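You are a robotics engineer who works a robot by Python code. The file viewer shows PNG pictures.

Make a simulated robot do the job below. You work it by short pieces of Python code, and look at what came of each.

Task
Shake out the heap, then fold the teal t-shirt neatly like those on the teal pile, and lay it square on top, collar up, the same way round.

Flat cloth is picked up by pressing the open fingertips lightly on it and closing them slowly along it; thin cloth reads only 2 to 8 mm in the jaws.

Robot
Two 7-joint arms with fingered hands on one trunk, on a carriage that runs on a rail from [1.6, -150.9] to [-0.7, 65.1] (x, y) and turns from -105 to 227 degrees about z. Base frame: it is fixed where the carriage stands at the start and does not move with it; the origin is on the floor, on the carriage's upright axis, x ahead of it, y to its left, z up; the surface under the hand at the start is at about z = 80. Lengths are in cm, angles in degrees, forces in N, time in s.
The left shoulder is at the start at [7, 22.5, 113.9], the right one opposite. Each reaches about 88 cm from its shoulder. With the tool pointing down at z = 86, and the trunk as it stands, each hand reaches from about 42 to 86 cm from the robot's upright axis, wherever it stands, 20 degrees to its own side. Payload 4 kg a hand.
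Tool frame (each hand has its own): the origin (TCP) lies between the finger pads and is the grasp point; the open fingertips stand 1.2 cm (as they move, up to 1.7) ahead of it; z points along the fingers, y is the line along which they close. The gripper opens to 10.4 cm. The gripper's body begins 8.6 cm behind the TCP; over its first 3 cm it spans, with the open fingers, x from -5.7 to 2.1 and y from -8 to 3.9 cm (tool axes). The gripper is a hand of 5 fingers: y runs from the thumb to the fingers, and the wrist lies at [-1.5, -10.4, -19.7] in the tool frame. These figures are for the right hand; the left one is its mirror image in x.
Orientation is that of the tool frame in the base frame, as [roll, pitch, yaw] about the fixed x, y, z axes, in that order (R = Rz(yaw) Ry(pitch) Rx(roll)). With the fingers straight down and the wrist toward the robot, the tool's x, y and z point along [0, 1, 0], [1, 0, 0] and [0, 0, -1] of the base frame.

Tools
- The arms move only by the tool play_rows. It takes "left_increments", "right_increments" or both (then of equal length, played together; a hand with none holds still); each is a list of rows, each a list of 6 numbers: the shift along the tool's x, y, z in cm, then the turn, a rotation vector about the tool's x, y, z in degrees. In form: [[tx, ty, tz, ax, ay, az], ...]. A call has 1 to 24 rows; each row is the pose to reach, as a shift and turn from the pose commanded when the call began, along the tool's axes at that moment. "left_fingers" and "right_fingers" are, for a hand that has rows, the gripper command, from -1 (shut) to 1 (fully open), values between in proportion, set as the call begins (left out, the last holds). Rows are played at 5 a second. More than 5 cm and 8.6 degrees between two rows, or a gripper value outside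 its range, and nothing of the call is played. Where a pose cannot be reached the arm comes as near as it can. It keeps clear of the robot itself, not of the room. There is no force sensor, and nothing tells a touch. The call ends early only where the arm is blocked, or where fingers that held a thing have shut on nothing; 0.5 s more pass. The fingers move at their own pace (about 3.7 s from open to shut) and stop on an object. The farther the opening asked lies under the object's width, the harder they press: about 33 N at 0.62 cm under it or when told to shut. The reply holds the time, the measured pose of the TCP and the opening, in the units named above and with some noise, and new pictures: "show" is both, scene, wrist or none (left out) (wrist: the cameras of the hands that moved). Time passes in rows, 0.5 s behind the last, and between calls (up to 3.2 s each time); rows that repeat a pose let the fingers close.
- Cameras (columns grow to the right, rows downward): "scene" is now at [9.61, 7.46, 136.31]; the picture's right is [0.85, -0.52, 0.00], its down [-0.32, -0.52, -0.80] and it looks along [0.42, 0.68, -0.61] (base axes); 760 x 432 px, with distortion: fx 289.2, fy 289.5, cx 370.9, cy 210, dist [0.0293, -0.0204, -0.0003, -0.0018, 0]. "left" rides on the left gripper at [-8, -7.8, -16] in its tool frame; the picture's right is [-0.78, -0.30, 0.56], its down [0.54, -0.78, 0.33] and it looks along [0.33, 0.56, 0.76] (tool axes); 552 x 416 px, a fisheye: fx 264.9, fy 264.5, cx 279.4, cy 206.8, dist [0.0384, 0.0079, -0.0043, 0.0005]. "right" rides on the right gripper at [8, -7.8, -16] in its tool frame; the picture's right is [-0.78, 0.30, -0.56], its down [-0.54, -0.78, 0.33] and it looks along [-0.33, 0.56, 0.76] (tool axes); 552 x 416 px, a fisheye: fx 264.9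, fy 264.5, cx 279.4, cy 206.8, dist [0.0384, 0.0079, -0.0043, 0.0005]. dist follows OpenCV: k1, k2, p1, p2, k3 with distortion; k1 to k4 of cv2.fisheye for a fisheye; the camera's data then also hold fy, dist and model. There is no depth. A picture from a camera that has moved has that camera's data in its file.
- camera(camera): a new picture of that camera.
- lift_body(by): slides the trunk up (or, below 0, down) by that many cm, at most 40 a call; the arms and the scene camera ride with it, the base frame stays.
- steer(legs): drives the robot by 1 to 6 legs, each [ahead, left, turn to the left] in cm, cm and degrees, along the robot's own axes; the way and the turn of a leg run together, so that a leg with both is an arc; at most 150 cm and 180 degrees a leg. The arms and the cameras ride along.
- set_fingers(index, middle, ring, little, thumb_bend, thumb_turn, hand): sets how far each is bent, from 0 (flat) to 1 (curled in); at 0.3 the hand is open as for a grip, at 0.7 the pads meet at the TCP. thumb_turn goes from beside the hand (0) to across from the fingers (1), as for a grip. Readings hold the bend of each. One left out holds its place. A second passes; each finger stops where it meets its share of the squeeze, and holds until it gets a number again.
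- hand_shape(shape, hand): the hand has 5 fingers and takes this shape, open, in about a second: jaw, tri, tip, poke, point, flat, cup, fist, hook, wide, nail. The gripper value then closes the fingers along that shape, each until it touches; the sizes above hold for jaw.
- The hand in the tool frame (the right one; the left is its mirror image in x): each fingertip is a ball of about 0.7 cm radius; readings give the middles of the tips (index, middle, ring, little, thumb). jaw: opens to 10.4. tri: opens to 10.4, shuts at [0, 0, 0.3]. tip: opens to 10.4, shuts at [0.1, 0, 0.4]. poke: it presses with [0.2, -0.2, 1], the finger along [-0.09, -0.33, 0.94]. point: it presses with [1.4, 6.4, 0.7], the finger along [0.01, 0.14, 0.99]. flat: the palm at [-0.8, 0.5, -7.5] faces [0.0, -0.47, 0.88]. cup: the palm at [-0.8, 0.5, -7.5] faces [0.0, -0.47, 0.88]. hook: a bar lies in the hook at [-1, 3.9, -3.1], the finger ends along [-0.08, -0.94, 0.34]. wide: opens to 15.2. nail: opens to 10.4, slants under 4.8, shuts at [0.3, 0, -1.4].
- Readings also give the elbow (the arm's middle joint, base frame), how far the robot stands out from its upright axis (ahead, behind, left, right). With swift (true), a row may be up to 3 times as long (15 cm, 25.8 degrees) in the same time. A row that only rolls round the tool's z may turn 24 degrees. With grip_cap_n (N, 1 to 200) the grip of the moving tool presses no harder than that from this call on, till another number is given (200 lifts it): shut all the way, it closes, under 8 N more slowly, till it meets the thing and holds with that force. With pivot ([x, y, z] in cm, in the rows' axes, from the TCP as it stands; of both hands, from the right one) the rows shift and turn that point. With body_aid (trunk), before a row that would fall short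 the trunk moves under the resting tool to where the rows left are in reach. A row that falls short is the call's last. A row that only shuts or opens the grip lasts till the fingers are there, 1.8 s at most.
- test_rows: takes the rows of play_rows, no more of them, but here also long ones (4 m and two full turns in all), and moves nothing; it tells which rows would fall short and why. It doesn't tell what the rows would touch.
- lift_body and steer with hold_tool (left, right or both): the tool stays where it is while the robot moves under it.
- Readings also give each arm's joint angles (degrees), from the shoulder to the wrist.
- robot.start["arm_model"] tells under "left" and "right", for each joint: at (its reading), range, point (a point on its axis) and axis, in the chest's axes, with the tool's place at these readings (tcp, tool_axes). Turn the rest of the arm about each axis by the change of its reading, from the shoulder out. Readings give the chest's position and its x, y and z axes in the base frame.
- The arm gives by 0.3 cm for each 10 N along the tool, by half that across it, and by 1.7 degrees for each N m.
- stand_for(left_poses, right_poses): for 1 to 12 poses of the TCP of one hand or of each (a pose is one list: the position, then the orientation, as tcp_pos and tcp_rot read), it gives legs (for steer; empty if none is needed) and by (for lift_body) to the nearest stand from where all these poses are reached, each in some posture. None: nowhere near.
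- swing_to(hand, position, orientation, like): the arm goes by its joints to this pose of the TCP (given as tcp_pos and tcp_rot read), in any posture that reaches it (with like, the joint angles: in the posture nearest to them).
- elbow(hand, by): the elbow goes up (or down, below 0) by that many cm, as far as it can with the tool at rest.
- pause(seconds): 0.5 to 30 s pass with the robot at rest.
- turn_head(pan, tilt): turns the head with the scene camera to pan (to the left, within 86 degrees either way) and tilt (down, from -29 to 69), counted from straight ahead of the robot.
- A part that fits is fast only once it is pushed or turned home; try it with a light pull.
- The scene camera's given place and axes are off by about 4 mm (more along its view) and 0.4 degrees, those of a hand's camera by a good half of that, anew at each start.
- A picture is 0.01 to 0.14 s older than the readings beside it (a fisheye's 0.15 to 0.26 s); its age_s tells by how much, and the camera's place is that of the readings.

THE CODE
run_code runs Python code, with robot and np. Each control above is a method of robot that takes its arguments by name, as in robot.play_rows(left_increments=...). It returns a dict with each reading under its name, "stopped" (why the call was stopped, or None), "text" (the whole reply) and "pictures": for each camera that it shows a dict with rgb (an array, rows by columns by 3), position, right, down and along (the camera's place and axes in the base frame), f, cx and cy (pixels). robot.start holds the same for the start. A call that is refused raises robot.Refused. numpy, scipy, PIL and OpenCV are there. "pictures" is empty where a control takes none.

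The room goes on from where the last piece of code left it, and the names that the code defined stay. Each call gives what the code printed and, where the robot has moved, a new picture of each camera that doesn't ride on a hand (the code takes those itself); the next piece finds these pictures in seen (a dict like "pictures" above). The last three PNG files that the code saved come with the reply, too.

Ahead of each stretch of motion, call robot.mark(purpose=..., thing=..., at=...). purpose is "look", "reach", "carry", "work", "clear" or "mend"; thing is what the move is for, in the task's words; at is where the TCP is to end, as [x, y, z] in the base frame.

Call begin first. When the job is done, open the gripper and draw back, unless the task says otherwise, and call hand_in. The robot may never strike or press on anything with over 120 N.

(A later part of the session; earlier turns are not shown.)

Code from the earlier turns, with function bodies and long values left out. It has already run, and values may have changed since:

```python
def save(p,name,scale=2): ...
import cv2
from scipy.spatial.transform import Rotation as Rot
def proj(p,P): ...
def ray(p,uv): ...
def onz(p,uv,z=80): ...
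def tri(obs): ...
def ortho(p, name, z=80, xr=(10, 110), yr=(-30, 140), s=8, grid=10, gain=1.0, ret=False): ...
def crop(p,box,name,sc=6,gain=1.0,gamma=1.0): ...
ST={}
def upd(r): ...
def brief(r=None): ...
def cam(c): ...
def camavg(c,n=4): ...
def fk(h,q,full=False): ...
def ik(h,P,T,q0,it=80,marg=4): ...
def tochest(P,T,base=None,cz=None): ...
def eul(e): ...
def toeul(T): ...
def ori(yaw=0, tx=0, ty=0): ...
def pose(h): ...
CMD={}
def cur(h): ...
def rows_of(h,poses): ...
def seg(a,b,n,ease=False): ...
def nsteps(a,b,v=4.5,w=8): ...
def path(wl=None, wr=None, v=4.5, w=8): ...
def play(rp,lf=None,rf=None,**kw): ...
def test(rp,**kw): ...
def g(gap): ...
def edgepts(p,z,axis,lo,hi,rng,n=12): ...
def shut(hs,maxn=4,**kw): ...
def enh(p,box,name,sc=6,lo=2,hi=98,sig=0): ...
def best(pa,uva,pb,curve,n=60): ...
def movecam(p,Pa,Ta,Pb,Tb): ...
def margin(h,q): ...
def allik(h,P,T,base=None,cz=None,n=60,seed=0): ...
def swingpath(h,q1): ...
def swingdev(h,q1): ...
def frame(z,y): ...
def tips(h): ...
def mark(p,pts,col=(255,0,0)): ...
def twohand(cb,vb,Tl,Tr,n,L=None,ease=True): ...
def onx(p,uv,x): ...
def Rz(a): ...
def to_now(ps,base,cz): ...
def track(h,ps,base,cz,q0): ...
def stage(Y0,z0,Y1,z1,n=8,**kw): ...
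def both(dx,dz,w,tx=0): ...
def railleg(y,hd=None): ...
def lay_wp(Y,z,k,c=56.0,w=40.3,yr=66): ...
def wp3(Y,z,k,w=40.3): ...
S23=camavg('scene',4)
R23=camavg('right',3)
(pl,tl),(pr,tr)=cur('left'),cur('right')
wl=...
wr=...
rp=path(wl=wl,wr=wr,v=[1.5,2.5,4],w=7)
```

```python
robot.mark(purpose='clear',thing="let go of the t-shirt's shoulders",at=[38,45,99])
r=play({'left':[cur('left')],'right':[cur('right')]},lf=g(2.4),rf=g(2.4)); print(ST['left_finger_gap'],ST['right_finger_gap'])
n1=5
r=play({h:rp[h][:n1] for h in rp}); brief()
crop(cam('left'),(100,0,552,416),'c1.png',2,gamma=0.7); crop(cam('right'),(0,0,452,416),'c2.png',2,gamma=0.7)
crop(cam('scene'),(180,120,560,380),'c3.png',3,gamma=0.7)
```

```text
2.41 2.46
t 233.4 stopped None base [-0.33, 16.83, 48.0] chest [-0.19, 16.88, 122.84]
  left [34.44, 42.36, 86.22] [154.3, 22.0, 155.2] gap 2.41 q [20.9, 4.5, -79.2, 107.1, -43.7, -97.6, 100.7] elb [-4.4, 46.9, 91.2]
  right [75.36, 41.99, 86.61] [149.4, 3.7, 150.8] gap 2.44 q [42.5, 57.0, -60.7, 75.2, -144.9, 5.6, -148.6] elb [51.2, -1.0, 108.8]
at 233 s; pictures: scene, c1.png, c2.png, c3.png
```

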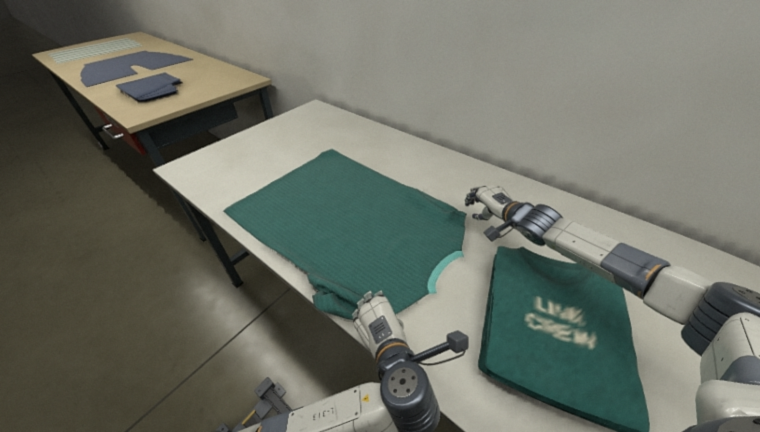

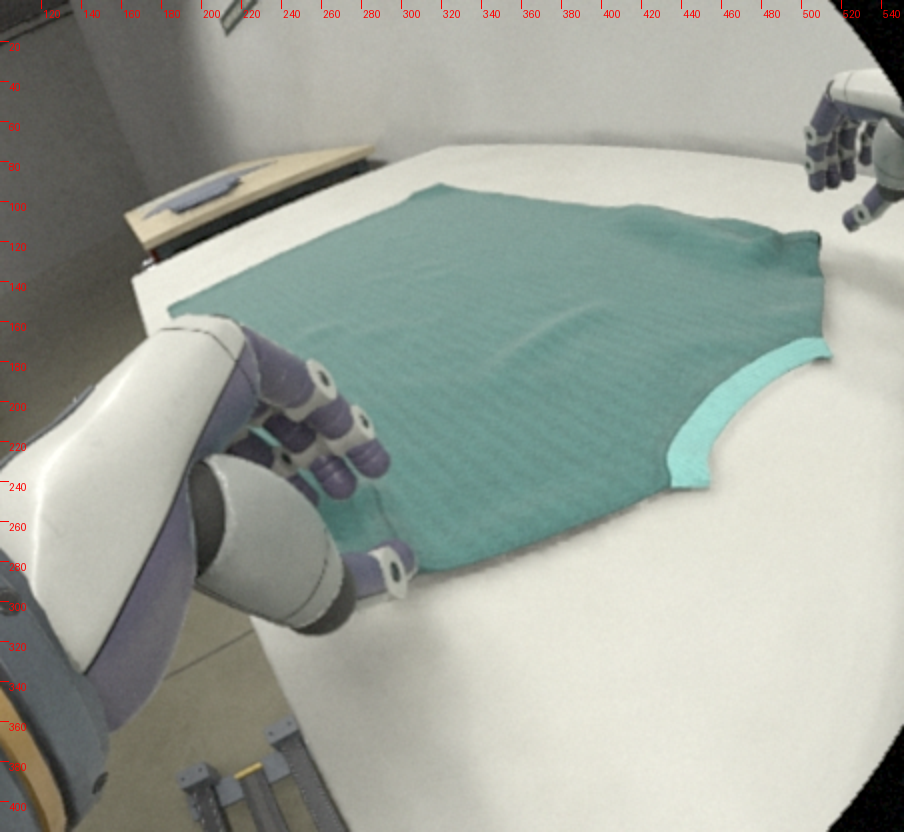

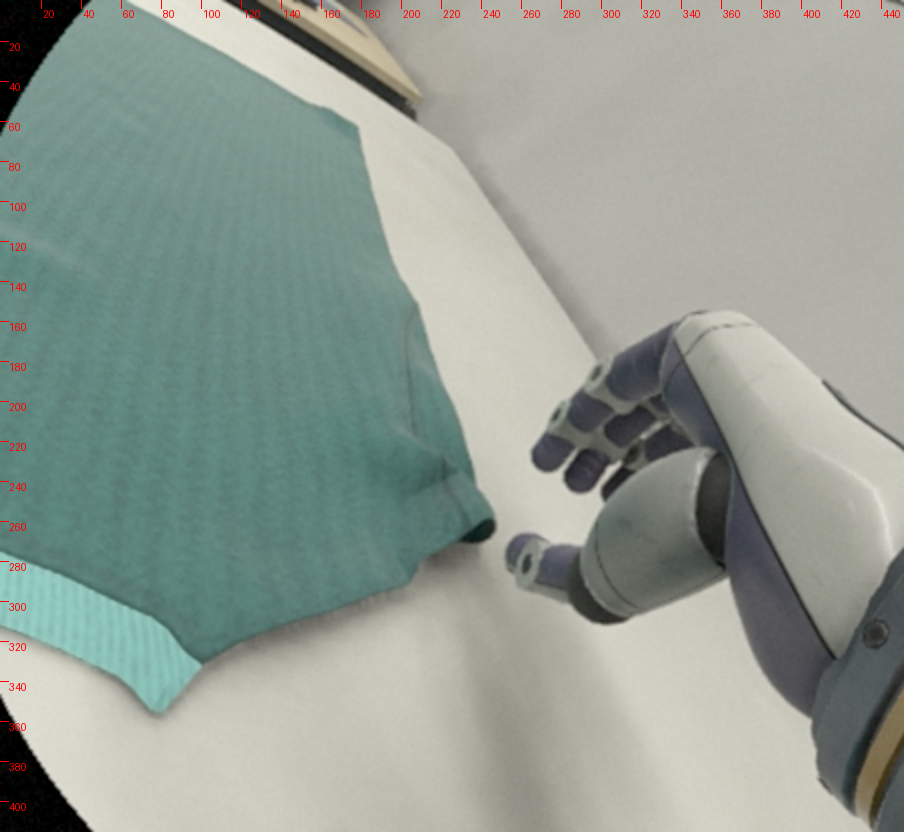

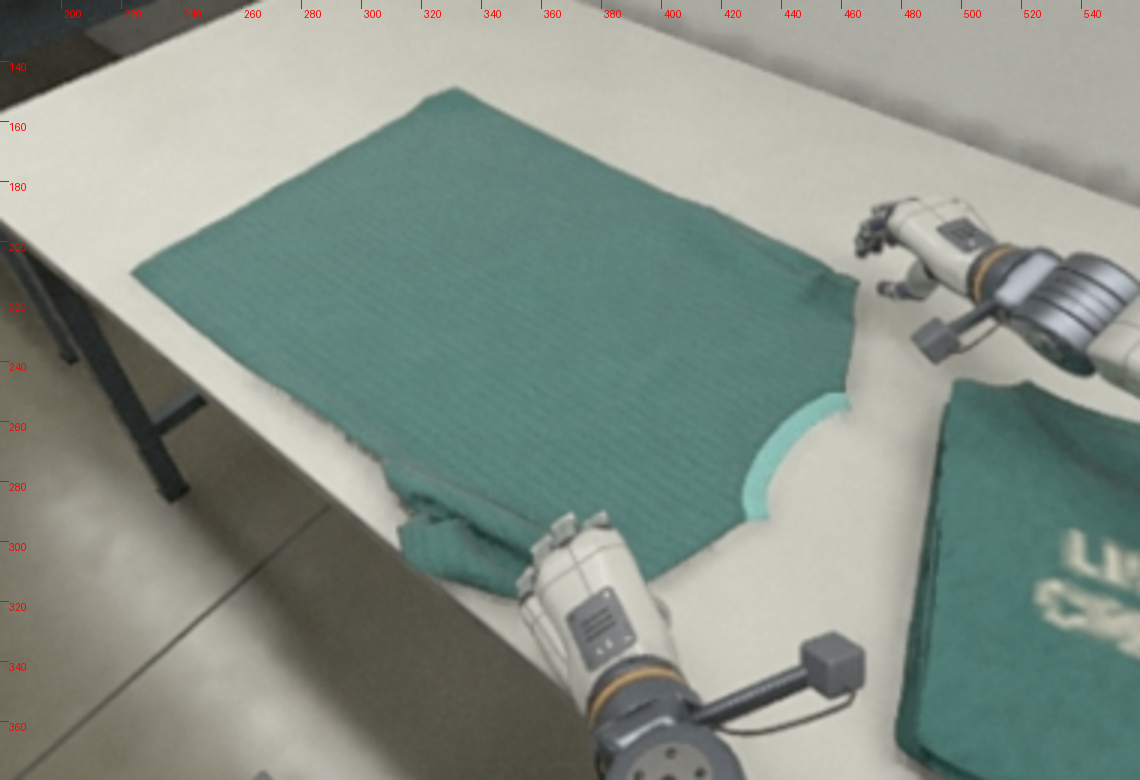

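```python
def rel(x,y,z,T):
    b=ST['robot x, y, heading']; return Rz(b[2])@np.array([x,y,0.])+np.array([b[0],b[1],z]),Rz(b[2])@T
wl2=[wl[2],rel(56,36,103,ori(0,0,0))]; wr2=[wr[2],rel(58,-18,103,ori(0,0,0))]
rp=path(wl=wl2,wr=wr2,v=4.5,w=7); r=test(rp)
if 'every row' in r['text']:
    robot.mark(purpose='reach',thing="t-shirt's far side edge",at=[76,100,81.2])
    r=play(rp,lf=g(4.6),rf=g(5.5)); brief()
    r=upd(robot.steer(legs=[railleg(64.8,0)])); CMD.clear(); brief()
    r=upd(robot.turn_head(pan=6,tilt=50))
    S24=camavg('scene',4); L24=camavg('left',3); R24=camavg('right',3)
    ortho(S24,'o1.png',z=80.5,xr=(20,95),yr=(28,120),s=12,grid=5,gain=1.25)
    crop(L24,(0,0,552,416),'c1.png',2,gamma=0.7); crop(R24,(0,0,552,416),'c2.png',2,gamma=0.7)
```

```text
every row is in reach
left fingertips at the last pose, as now bent (base frame): [[12.0, 83.6, 102.5], [10.8, 84.7, 102.5], [9.5, 85.9, 102.8], [8.6, 87.1, 104.1], [9.0, 81.1, 102.6]]
right fingertips at the last pose, as now bent (base frame): [[52.7, 49.8, 102.5], [53.9, 48.6, 102.5], [55.2, 47.6, 102.9], [56.4, 46.7, 104.1], [50.5, 46.4, 102.6]]
t 237.3 stopped None base [-0.34, 16.83, 48.0] chest [-0.14, 16.81, 122.91]
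  left [10.33, 82.58, 102.89] [-179.8, -0.1, 137.9] gap 4.47 q [36.4, 58.2, -20.5, 109.6, 52.9, -83.7, 27.5] elb [-25.0, 65.5, 109.1]
  right [51.91, 47.93, 102.9] [-179.9, -0.1, 137.9] gap 5.4 q [61.5, 42.0, -54.0, 111.0, -136.0, 90.5, -126.7] elb [53.1, 10.1, 111.4]
t 240.2 stopped None base [-0.22, 59.37, -0.3] chest [-0.69, 59.24, 122.91]
  left [55.35, 95.17, 102.9] [179.9, 0.0, 89.7] gap 4.47 q [36.1, 58.3, -20.4, 109.8, 52.8, -83.4, 27.7] elb [19.1, 110.2, 109.1]
  right [57.17, 41.14, 102.97] [-180.0, -0.1, 89.6] gap 5.4 q [61.5, 42.0, -54.0, 111.1, -136.0, 90.6, -126.7] elb [29.8, 15.0, 111.4]
at 241 s; pictures: scene, o1.png, c1.png, c2.png
```

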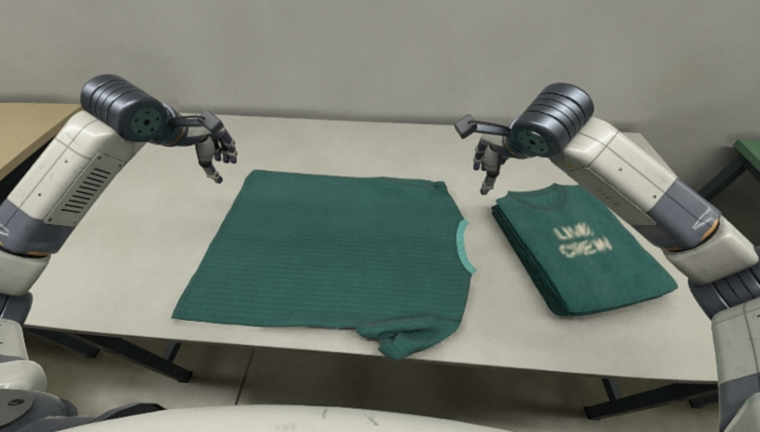

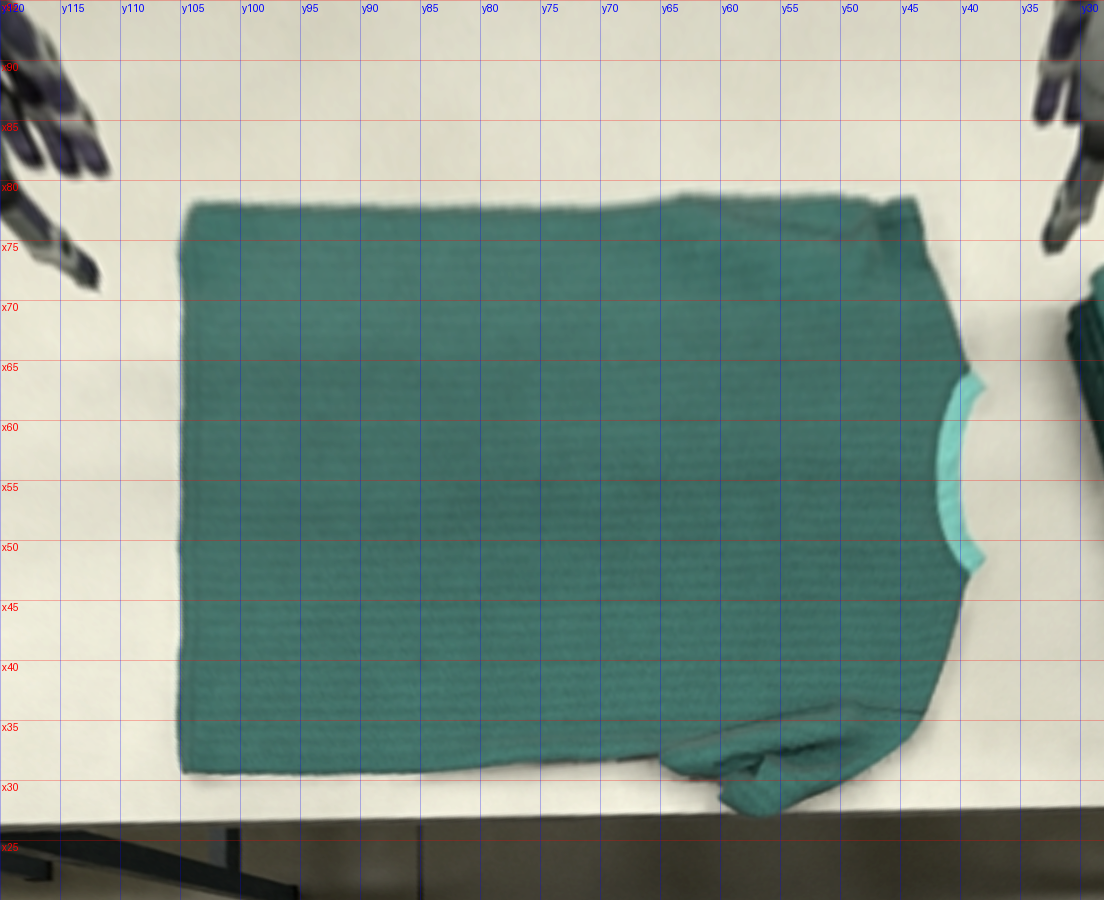

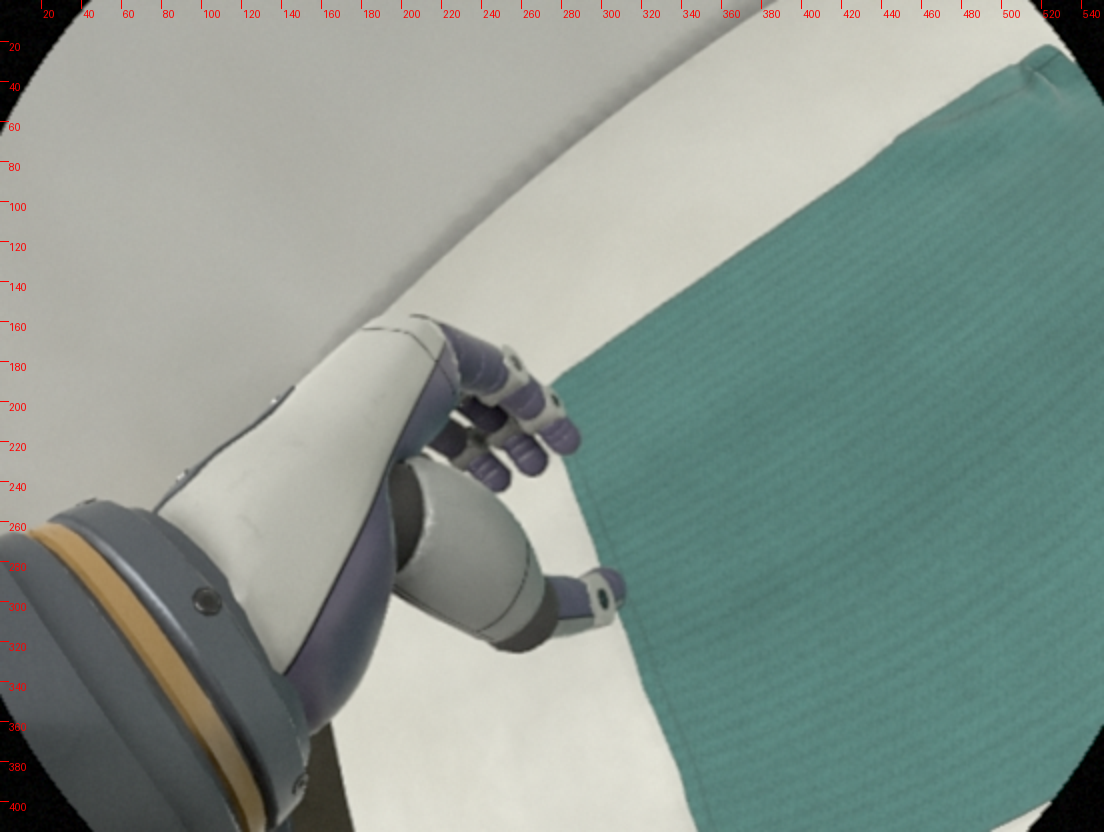

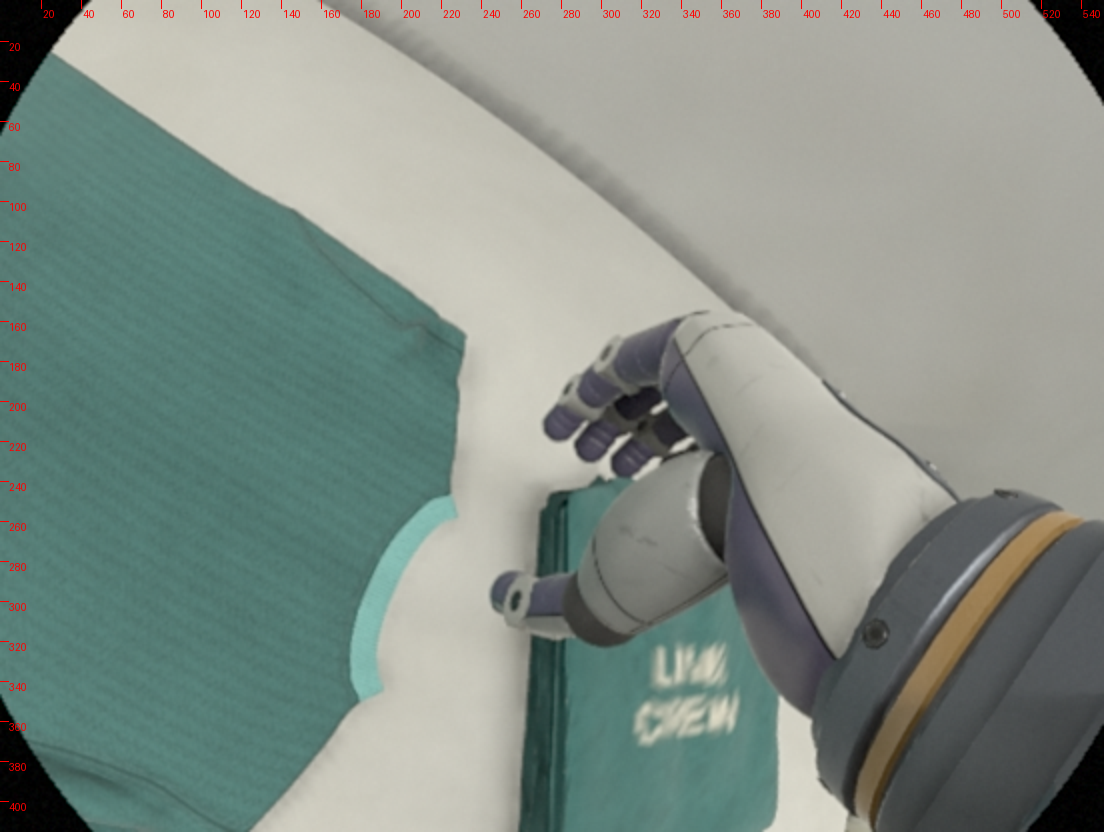

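```python
def foldarc(P0,x1,z1,hgt,T0f,T1f,n=10,y1=None):
    out=[]; y1=P0[1] if y1 is None else y1
    for i in range(1,n+1):
        s=i/n; a=np.pi*s
        x=P0[0]+(x1-P0[0])*(1-np.cos(a))/2; z=P0[2]+(z1-P0[2])*s+hgt*np.sin(a)
        out.append((np.array([x,P0[1]+(y1-P0[1])*(1-np.cos(a))/2,z]),T0f@Rot.from_rotvec(Rot.from_matrix(T0f.T@T1f).as_rotvec()*s).as_matrix()))
    return out
GL=np.array([75.8,101,81.1]); GR=np.array([75.5,51,81.2])
pl=[(GL+[0,0,8],ori(0)),(GL,ori(0))]+foldarc(GL,61,83.5,5.5,ori(0),ori(0,35,0),8)
pr=[(GR+[0,0,8],ori(0)),(GR,ori(0))]+foldarc(GR,63,84,5.5,ori(0),ori(0,35,0),8)
for y0,cz in((59.37,122.9),(59.37,116),(64.5,122.9),(64.5,118)):
    print(y0,cz); r=test({'left':to_now(pl,[-0.5,y0,0],cz),'right':to_now(pr,[-0.5,y0,0],cz)})
```

```text
59.37 122.9
left hand would fall short: row 2 (row 2: the arm is stretched; short by 1.0 cm and 0.0 degrees; another posture of the arm reaches the last pose; with body_aid the robot looks for a place from which the rows are in reach)
right hand would fall short: row 9, 10 (row 9: joint 3, 5 at its end (1 is at the shoulder); short by 2.1 cm and 5.0 degrees; another posture of the arm reaches the last pose; with body_aid the robot looks for a place from which the rows are in reach)
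left fingertips at the last pose, as now bent (base frame): [[64.2, 100.0, 85.0], [64.2, 101.7, 85.0], [64.0, 103.4, 85.2], [63.5, 104.9, 86.4], [59.1, 100.7, 81.5]]
right fingertips at the last pose, as now bent (base frame): [[66.2, 51.2, 85.6], [66.2, 49.5, 85.6], [66.0, 47.9, 86.0], [65.5, 46.3, 87.1], [60.5, 50.6, 81.8]]
59.37 116
right hand would fall short: row 9, 10 (row 9: joint 3, 5 at its end (1 is at the shoulder); short by 0.6 cm and 1.0 degrees; another posture of the arm reaches the last pose; with body_aid the robot looks for a place from which the rows are in reach)
left fingertips at the last pose, as now bent (base frame): [[64.2, 100.0, 91.9], [64.2, 101.7, 91.9], [64.0, 103.4, 92.1], [63.5, 104.9, 93.3], [59.1, 100.7, 88.4]]
right fingertips at the last pose, as now bent (base frame): [[66.2, 51.2, 92.5], [66.2, 49.5, 92.5], [66.0, 47.9, 92.9], [65.5, 46.3, 94.0], [60.5, 50.6, 88.7]]
64.5 122.9
right hand would fall short: row 7, 8, 9, 10 (row 7: joint 5 at its end (1 is at the shoulder); short by 0.7 cm and 1.0 degrees; another posture of the arm reaches the last pose; with body_aid the robot looks for a place from which the rows are in reach)
left fingertips at the last pose, as now bent (base frame): [[64.1, 94.9, 84.9], [64.1, 96.6, 84.9], [64.0, 98.3, 85.2], [63.5, 99.8, 86.4], [59.1, 95.5, 81.5]]
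right fingertips at the last pose, as now bent (base frame): [[66.2, 46.1, 85.6], [66.2, 44.4, 85.6], [66.0, 42.8, 86.0], [65.5, 41.2, 87.1], [60.5, 45.5, 81.8]]
64.5 118
right hand would fall short: row 8, 9, 10 (row 8: joint 5 at its end (1 is at the shoulder); short by 1.8 cm and 4.0 degrees; another posture of the arm reaches the last pose; with body_aid the robot looks for a place from which the rows are in reach)
left fingertips at the last pose, as now bent (base frame): [[64.1, 94.9, 89.8], [64.1, 96.6, 89.8], [64.0, 98.3, 90.1], [63.5, 99.8, 91.3], [59.1, 95.5, 86.4]]
right fingertips at the last pose, as now bent (base frame): [[66.2, 46.1, 90.5], [66.2, 44.4, 90.5], [66.0, 42.8, 90.9], [65.5, 41.2, 92.0], [60.5, 45.5, 86.7]]
at 241 s; pictures: scene
```

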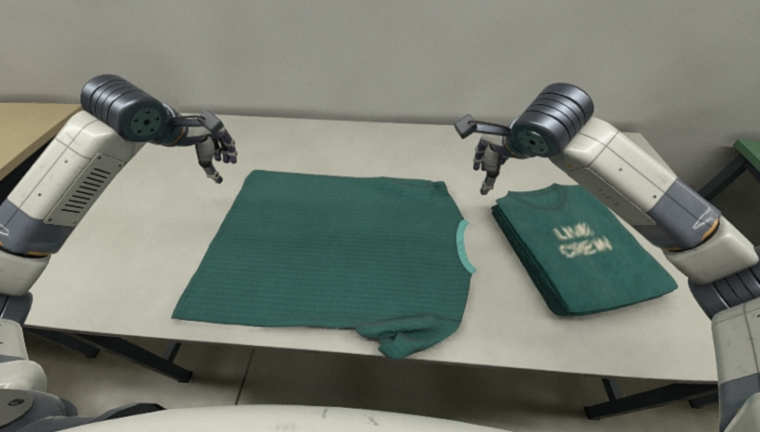

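```python
for P in([70,51,96],[73,51,95],[74,48,100]):
    T=ori(0,5,0); q,e=ik('right',*tochest(np.array(P,float),T),[65,35,-60,70,45,-60,55]); print(P,q.round(),round(e,2),swingdev('right',q))
q,e=ik('right',*tochest(np.array([73,51,95.]),T),[65,35,-60,70,45,-60,55]); swingpath('right',q)
```

```text
[70, 51, 96] [ 68.  22. -70.  79.  34. -71.  56.] 0.01 (np.float64(30.3), np.float64(0.0))
[73, 51, 95] [ 69.  19. -70.  70.  35. -66.  52.] 0.01 (np.float64(29.8), np.float64(0.0))
[74, 48, 100] [ 73.  22. -68.  71.  40. -69.  47.] 0.01 (np.float64(30.1), np.float64(0.0))
0.0 [ 58.  41. 103.] [ 30.  15. 111.] [-0.  0. -1.]
0.12 [ 56.  54. 105.] [ 31.  17. 111.] [-0.17  0.6  -0.78]
0.25 [ 56.  62. 112.] [ 32.  18. 111.] [-0.22  0.96 -0.19]
0.38 [ 60.  65. 120.] [ 33.  20. 111.] [0.04 0.9  0.42]
0.5 [ 67.  62. 124.] [ 34.  21. 111.] [0.53 0.53 0.66]
0.62 [ 75.  58. 122.] [ 35.  23. 111.] [0.92 0.08 0.37]
0.75 [ 80.  53. 114.] [ 36.  24. 111.] [ 0.95 -0.19 -0.24]
0.88 [ 79.  51. 103.] [ 37.  26. 112.] [ 0.6  -0.19 -0.78]
1.0 [73. 51. 95.] [ 38.  28. 112.] [ 0.09  0.   -1.  ]
at 241 s; pictures: none, as the robot has not moved
```

```python
S24=camavg('scene',6); R24=camavg('right',4)
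enh(S24,(345,295,480,370),'c1.png',9); crop(S24,(345,295,480,370),'c2.png',9,gamma=0.7,gain=1.2)
ortho(R24,'o1.png',z=81,xr=(60,85),yr=(35,75),s=28,grid=2,gain=1.3)
for y0,cz in((64.5,122.9),(64.5,120)):
    pr=[(GR+[0,0,8],ori(0)),(GR,ori(0))]+foldarc(GR,63,84,5.5,ori(0),ori(0,25,15),8)
    print(y0,cz); r=test({'left':to_now(pl,[-0.5,y0,0],cz),'right':to_now(pr,[-0.5,y0,0],cz)})
```

```text
64.5 122.9
right hand would fall short: row 8, 9, 10 (row 8: joint 5 at its end (1 is at the shoulder); short by 1.6 cm and 3.0 degrees; another posture of the arm reaches the last pose; with body_aid the robot looks for a place from which the rows are in reach)
left fingertips at the last pose, as now bent (base frame): [[64.1, 94.9, 84.9], [64.1, 96.6, 84.9], [64.0, 98.3, 85.2], [63.5, 99.8, 86.4], [59.1, 95.5, 81.5]]
right fingertips at the last pose, as now bent (base frame): [[66.4, 45.8, 85.2], [66.4, 44.1, 84.8], [66.3, 42.5, 84.7], [66.0, 40.6, 85.5], [60.1, 46.0, 82.3]]
64.5 120
right hand would fall short: row 8, 9, 10 (row 8: joint 5 at its end (1 is at the shoulder); short by 0.7 cm and 1.0 degrees; another posture of the arm reaches the last pose; with body_aid the robot looks for a place from which the rows are in reach)
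left fingertips at the last pose, as now bent (base frame): [[64.1, 94.9, 87.8], [64.1, 96.6, 87.8], [64.0, 98.3, 88.1], [63.5, 99.8, 89.3], [59.1, 95.5, 84.4]]
right fingertips at the last pose, as now bent (base frame): [[66.4, 45.8, 88.1], [66.4, 44.1, 87.7], [66.3, 42.5, 87.6], [66.0, 40.6, 88.4], [60.1, 46.0, 85.2]]
at 241 s; pictures: scene, c1.png, c2.png, o1.png
```

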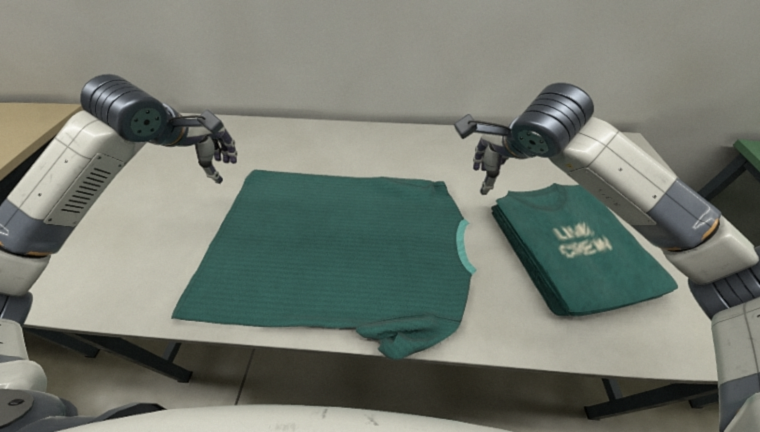

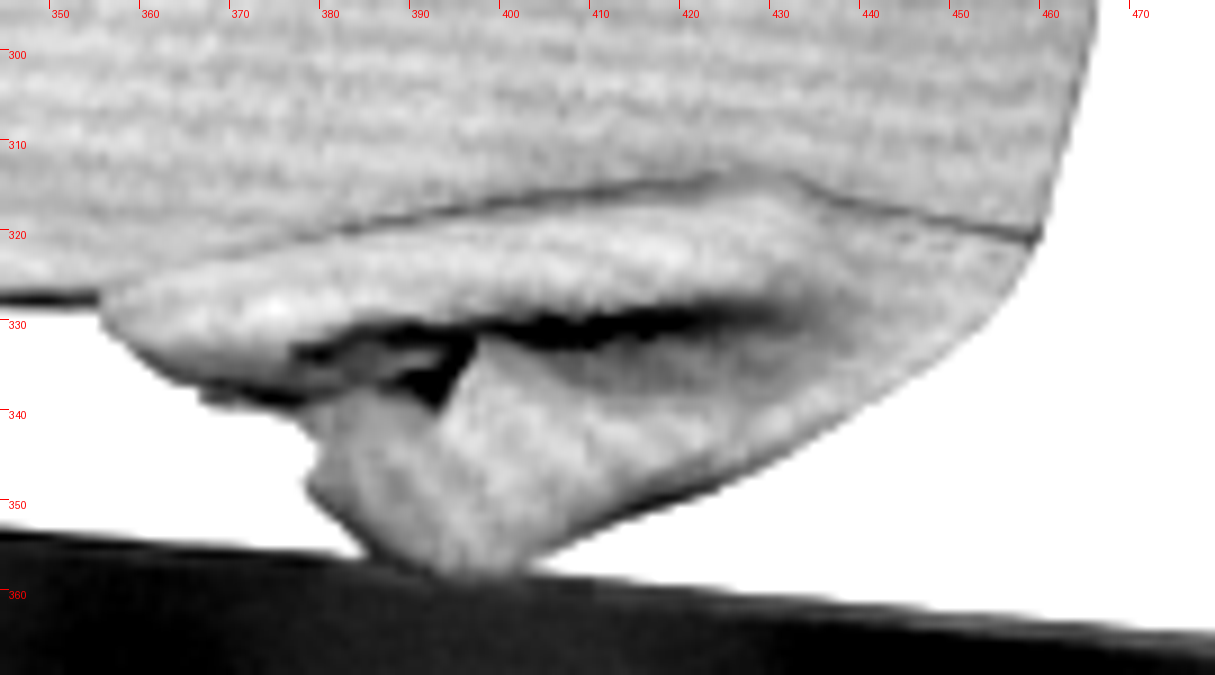

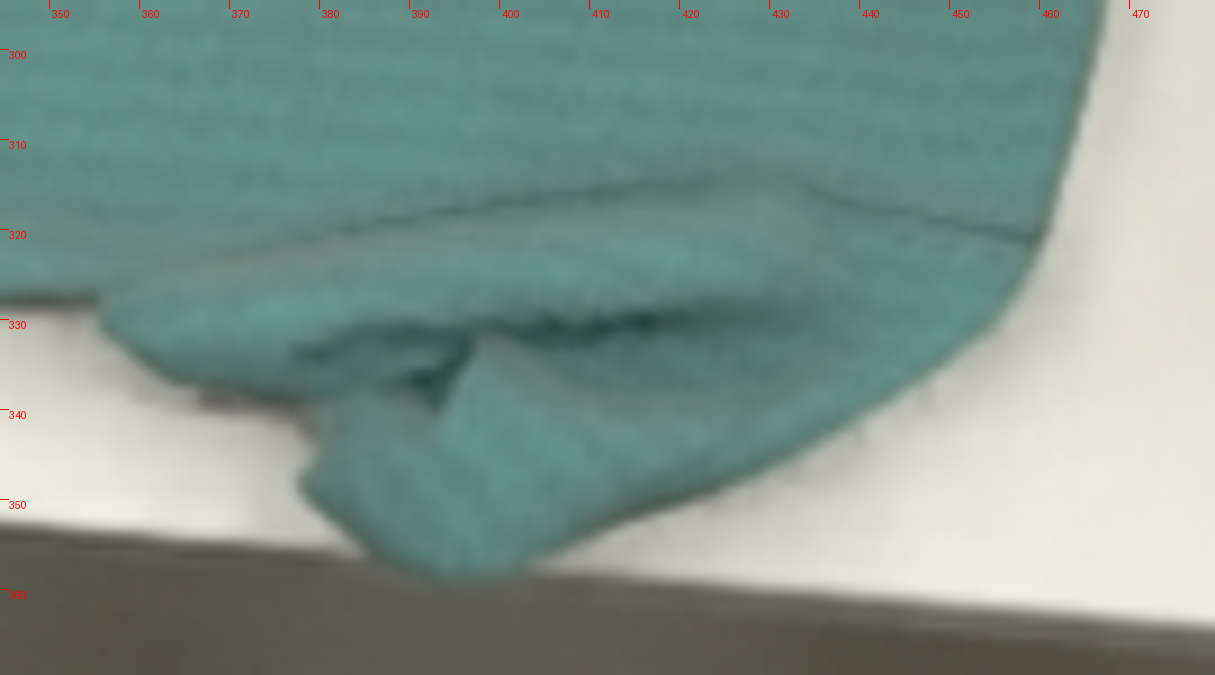

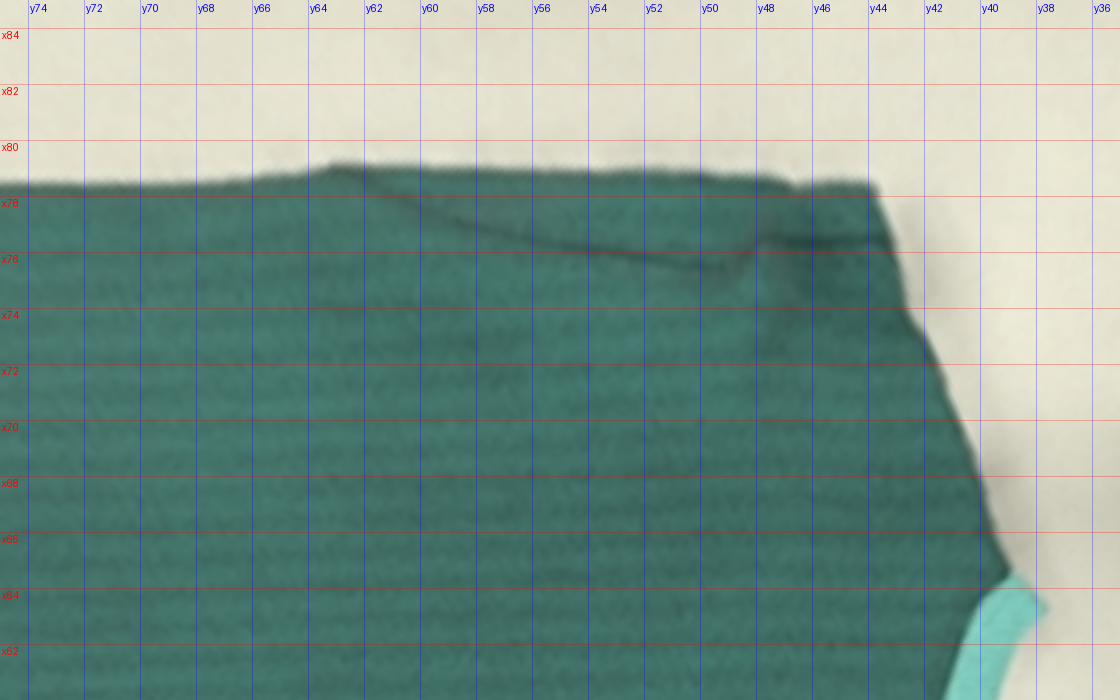

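```python
pr=[(GR+[0,0,8],ori(0)),(GR,ori(0))]+foldarc(GR,63,84,5.5,ori(0),ori(0,25,0),8)
r=test({'left':to_now(pl,[-0.5,59.37,0],114),'right':to_now(pr,[-0.5,59.37,0],114)})
if 'every row' in r['text']:
    r=upd(robot.lift_body(by=-9)); CMD.clear()
    rp=path(wl=[(np.array([75.5,101,86.5]),ori(0))],wr=[(np.array([75.5,51,87.5]),ori(0))],v=4)
    r=play(rp); brief()
    L25=camavg('left',3); R25=camavg('right',3)
    ortho(L25,'o1.png',z=80.3,xr=(64,86),yr=(88,112),s=36,grid=2,gain=1.2); ortho(R25,'o2.png',z=81,xr=(64,86),yr=(40,68),s=36,grid=2,gain=1.2)
    print(ST['left_fingertips'],ST['right_fingertips'])
```

```text
every row is in reach
left fingertips at the last pose, as now bent (base frame): [[64.2, 100.0, 93.9], [64.2, 101.7, 93.9], [64.0, 103.4, 94.1], [63.5, 104.9, 95.3], [59.1, 100.7, 90.4]]
right fingertips at the last pose, as now bent (base frame): [[66.4, 51.2, 94.0], [66.4, 49.5, 94.0], [66.3, 47.9, 94.4], [66.0, 46.3, 95.6], [60.1, 50.6, 91.2]]
t 245.0 stopped None base [-0.22, 59.41, -0.3] chest [-0.63, 59.29, 113.86]
  left [75.47, 101.0, 86.43] [180.0, -0.1, 89.9] gap 4.47 q [62.9, 32.5, -31.2, 44.7, 45.5, -63.1, -4.4] elb [33.4, 99.0, 102.1]
  right [75.5, 51.0, 87.45] [-179.9, -0.1, 90.1] gap 5.4 q [70.9, 10.5, -61.2, 54.1, -142.4, 68.3, -141.0] elb [38.4, 32.0, 103.8]
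[[-0.67, 2.96, 0.36], [1.09, 2.98, 0.33], [2.79, 2.95, 0.06], [4.26, 3.28, -1.18], [-0.08, -3.07, 0.27]] [[0.5, 3.39, 0.42], [-1.13, 3.42, 0.4], [-2.68, 3.54, 0.03], [-4.36, 3.74, -1.23], [-0.05, -3.39, 0.33]]
at 245 s; pictures: scene, o1.png, o2.png
```

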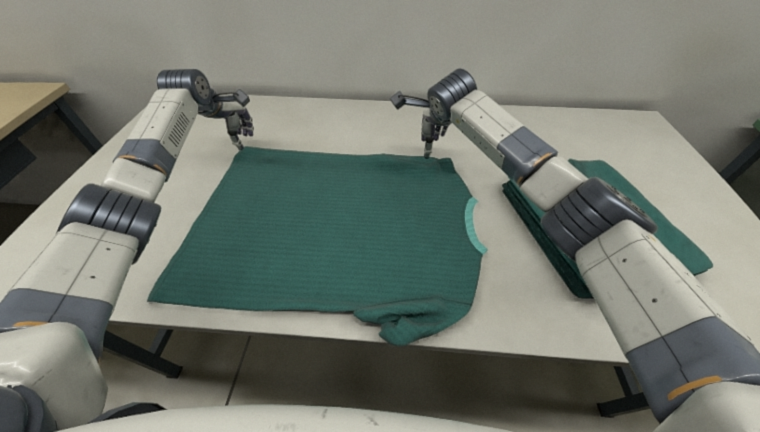

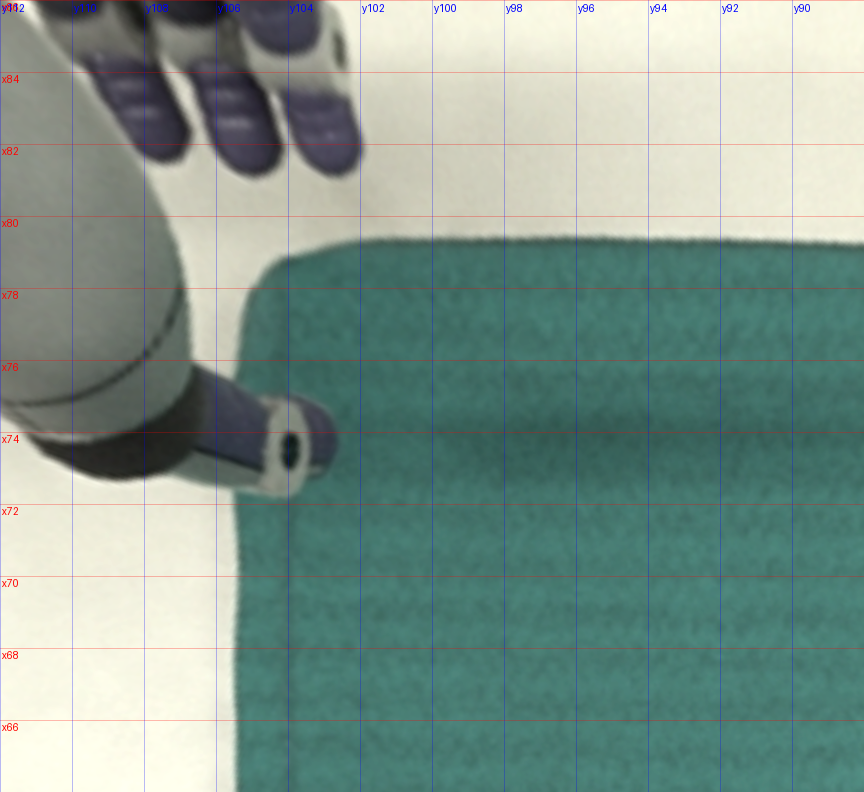

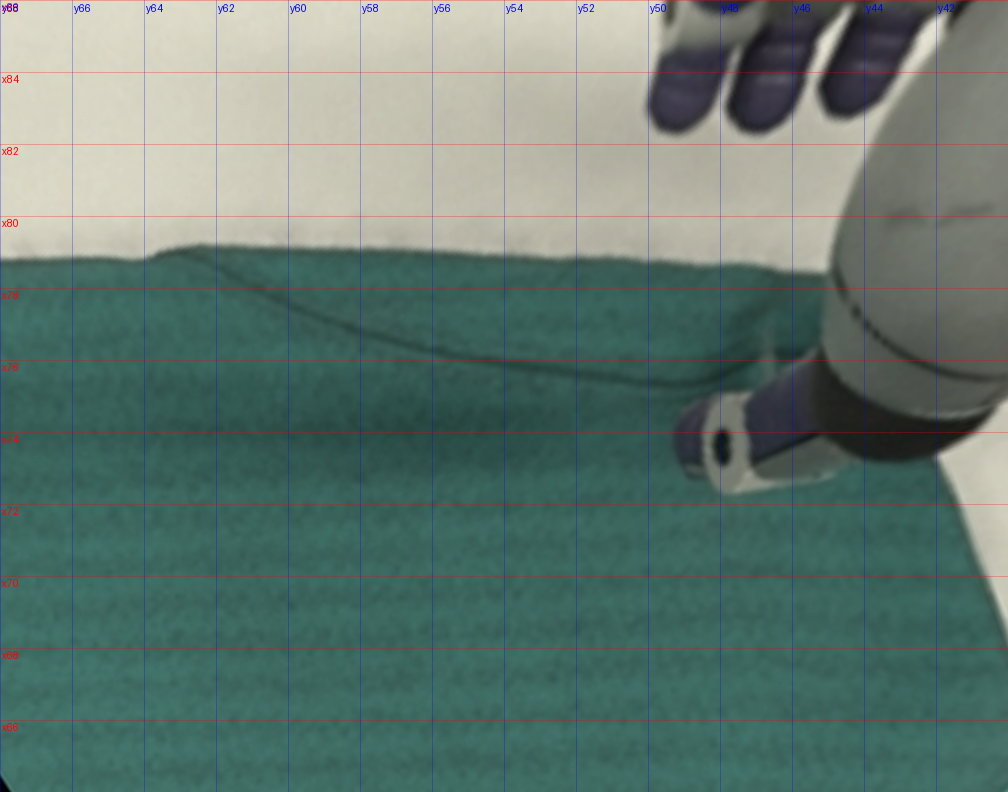

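```python
def mask(p):
    a=p['rgb'].astype(np.float32); return np.clip(((a[...,1]-a[...,0])/(a[...,1]+8)-0.06)/0.2,0,1)
def edge(p,axis,o,lo,hi,z=80.4):
    G=cv2.cvtColor(p['rgb'].astype(np.float32),cv2.COLOR_RGB2GRAY)
    s=np.arange(lo,hi,0.04); P=np.stack([s,np.full_like(s,o),np.full_like(s,z)],-1) if axis==0 else np.stack([np.full_like(s,o),s,np.full_like(s,z)],-1)
    uv=proj(p,P).astype(np.float32)
    if (uv<0).any() or (uv[:,0]>p['rgb'].shape[1]-1).any() or (uv[:,1]>p['rgb'].shape[0]-1).any(): return None
    v=cv2.remap(G,uv[None,:,0],uv[None,:,1],cv2.INTER_LINEAR)[0]
    from scipy.ndimage import gaussian_filter1d as gf
    return round(float(s[np.abs(gf(v,5,order=1)).argmax()]),1)
S25=camavg('scene',4)
for z in(80.0,80.5,81.0):
  print('z',z)
  for y in(98,85,72):
    print(' far',y,{k:edge(p,0,y,75,83,z) for k,p in dict(S23=S23,S24=S24,S25=S25,L24=L24,L25=L25,R24=R24,R25=R25).items()})
print('near',[{k:edge(p,0,y,28.3,35,80.4) for k,p in dict(S23=S23,S24=S24,S25=S25,L24=L24,R24=R24).items()} for y in(98,85,72)])
print('hem',[{k:edge(p,1,x,101,109,80.4) for k,p in dict(S23=S23,S24=S24,S25=S25,L24=L24,L25=L25).items()} for x in(45,58,68)])
print('collar R24',onz(R24,(228,258),80.4),onz(R24,(191,346),80.4),'S24',onz(S24,(469,222),80.4),onz(S24,(475,269),80.4))
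```

```text
z 80.0
 far 98 {'S23': 78.3, 'S24': 78.6, 'S25': 78.5, 'L24': 79.8, 'L25': 79.6, 'R24': 80.1, 'R25': None}
 far 85 {'S23': 78.2, 'S24': 78.4, 'S25': 78.3, 'L24': 79.6, 'L25': 79.3, 'R24': 79.3, 'R25': None}
 far 72 {'S23': 78.2, 'S24': 78.4, 'S25': 78.3, 'L24': 79.4, 'L25': None, 'R24': 79.2, 'R25': 79.4}
z 80.5
 far 98 {'S23': 77.8, 'S24': 78.0, 'S25': 78.0, 'L24': 79.4, 'L25': 79.3, 'R24': 81.0, 'R25': None}
 far 85 {'S23': 77.7, 'S24': 77.9, 'S25': 77.7, 'L24': 79.2, 'L25': 79.1, 'R24': 78.9, 'R25': None}
 far 72 {'S23': 77.8, 'S24': 77.8, 'S25': 77.7, 'L24': 79.0, 'L25': None, 'R24': 78.8, 'R25': 79.1}
z 81.0
 far 98 {'S23': 77.3, 'S24': 77.5, 'S25': 77.4, 'L24': 79.0, 'L25': 79.0, 'R24': 81.8, 'R25': None}
 far 85 {'S23': 77.2, 'S24': 77.4, 'S25': 77.1, 'L24': 78.8, 'L25': 78.8, 'R24': 78.5, 'R25': None}
 far 72 {'S23': 77.1, 'S24': 77.3, 'S25': 77.1, 'L24': 78.6, 'L25': None, 'R24': 78.4, 'R25': 78.8}
near [{'S23': 30.4, 'S24': 30.5, 'S25': 30.5, 'L24': None, 'R24': None}, {'S23': 30.5, 'S24': 30.6, 'S25': 30.6, 'L24': None, 'R24': None}, {'S23': 31.3, 'S24': 31.3, 'S25': 31.4, 'L24': None, 'R24': None}]
hem [{'S23': 104.4, 'S24': 105.0, 'S25': 105.0, 'L24': 105.4, 'L25': None}, {'S23': 104.4, 'S24': 105.1, 'S25': 105.0, 'L24': 106.6, 'L25': None}, {'S23': 104.2, 'S24': 104.9, 'S25': 104.8, 'L24': 105.4, 'L25': 105.4}]
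collar R24 [63.41430268 37.47401254 80.4       ] [48.73689342 37.47821423 80.4       ] S24 [63.09024815 37.78338517 80.4       ] [48.63468548 38.10048241 80.4       ]
at 245 s; pictures: none, as the robot has not moved
```

```python
GL=np.array([77.0,101.4,81.05]); GR=np.array([76.2,50.5,81.25])
rp=path(wl=[(GL+[0,0,2],ori(0,-2,0)),(GL,ori(0,-2,0))],wr=[(GR+[0,0,2.5],ori(0,-4,0)),(GR,ori(0,-4,0))],v=[2.5,1.0])
r=test(rp)
if 'every row' in r['text']:
    r=play(rp); brief(); print(ST['left_fingertips'],ST['right_fingertips']); print(tips('left').round(2),tips('right').round(2))
    crop(cam('left'),(200,150,400,350),'c1.png',4.5,gamma=0.7); crop(cam('right'),(150,150,350,350),'c2.png',4.5,gamma=0.7)
```

```text
every row is in reach
left fingertips at the last pose, as now bent (base frame): [[80.0, 100.7, 80.5], [80.0, 102.4, 80.5], [80.0, 104.1, 80.8], [80.3, 105.6, 82.0], [73.9, 101.3, 80.8]]
right fingertips at the last pose, as now bent (base frame): [[79.5, 51.0, 80.5], [79.5, 49.3, 80.5], [79.7, 47.7, 80.9], [80.0, 46.1, 82.1], [72.7, 50.4, 81.1]]
t 246.5 stopped None base [-0.22, 59.41, -0.3] chest [-0.75, 59.28, 113.92]
  left [77.04, 101.35, 81.33] [-178.3, -0.1, 89.9] gap 4.47 q [68.6, 25.0, -31.2, 22.0, 46.6, -53.4, -15.2] elb [36.3, 95.0, 104.1]
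  right [76.13, 50.46, 81.37] [-176.1, 0.1, 90.1] gap 5.4 q [71.2, 6.6, -67.6, 40.3, -135.6, 60.0, -144.7] elb [38.6, 34.5, 103.7]
[[-0.52, 2.9, 0.38], [1.09, 2.98, 0.33], [2.79, 2.95, 0.06], [4.26, 3.28, -1.18], [-0.08, -3.07, 0.27]] [[0.5, 3.39, 0.42], [-1.13, 3.42, 0.4], [-2.68, 3.54, 0.03], [-4.36, 3.74, -1.23], [-0.05, -3.39, 0.33]]
[[ 79.93 100.83  80.86]
 [ 80.01 102.44  80.91]
 [ 79.99 104.14  81.19]
 [ 80.36 105.6   82.42]
 [ 73.96 101.28  81.15]] [[79.48 50.96 80.72]
 [79.52 49.33 80.74]
 [79.66 47.79 81.1 ]
 [79.95 46.11 82.35]
 [72.73 50.4  81.27]]
at 247 s; pictures: scene, c1.png, c2.png
```

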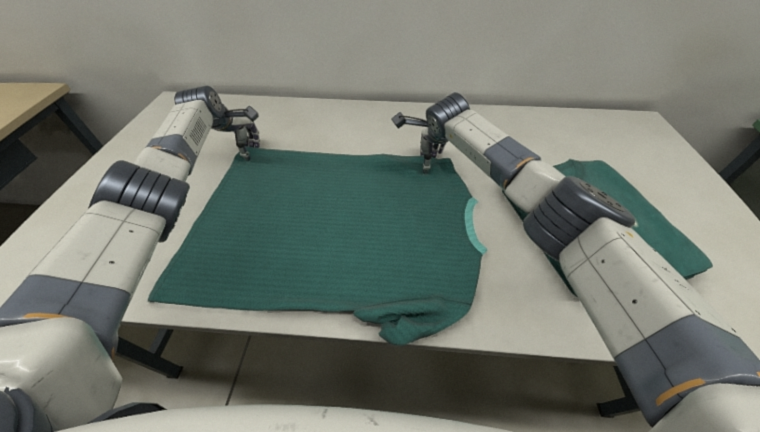

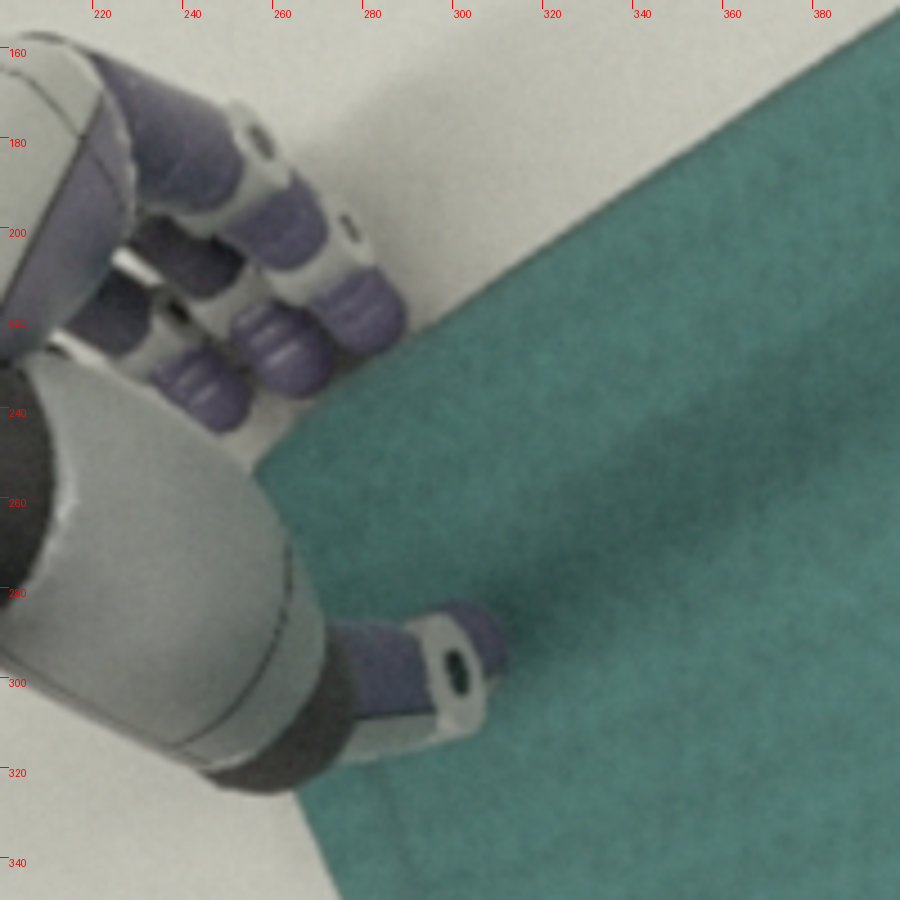

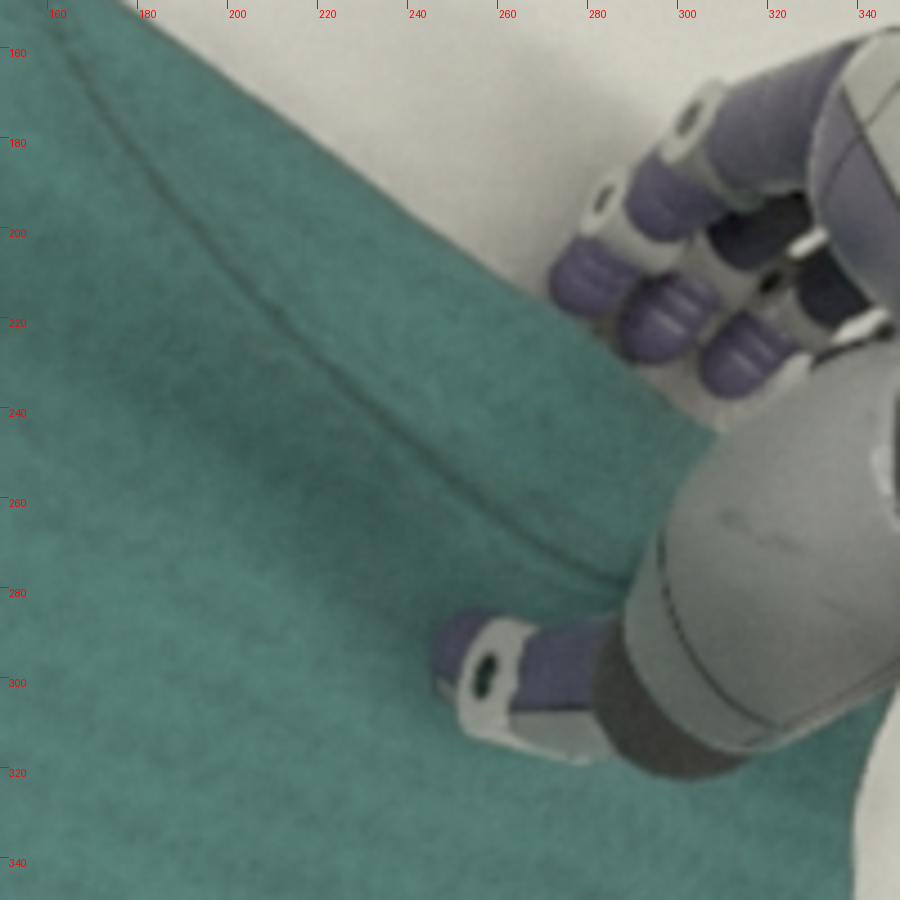

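```python
import inspect, time
brief()
ps=cam('scene'); pl=cam('left'); pr=cam('right')
save(ps,'s.png'); save(pl,'l.png'); save(pr,'r.png')
```

```text
t 246.5 stopped None base [-0.22, 59.41, -0.3] chest [-0.75, 59.28, 113.92]
  left [77.04, 101.35, 81.33] [-178.3, -0.1, 89.9] gap 4.47 q [68.6, 25.0, -31.2, 22.0, 46.6, -53.4, -15.2] elb [36.3, 95.0, 104.1]
  right [76.13, 50.46, 81.37] [-176.1, 0.1, 90.1] gap 5.4 q [71.2, 6.6, -67.6, 40.3, -135.6, 60.0, -144.7] elb [38.6, 34.5, 103.7]
at 247 s; pictures: s.png, l.png, r.png
```

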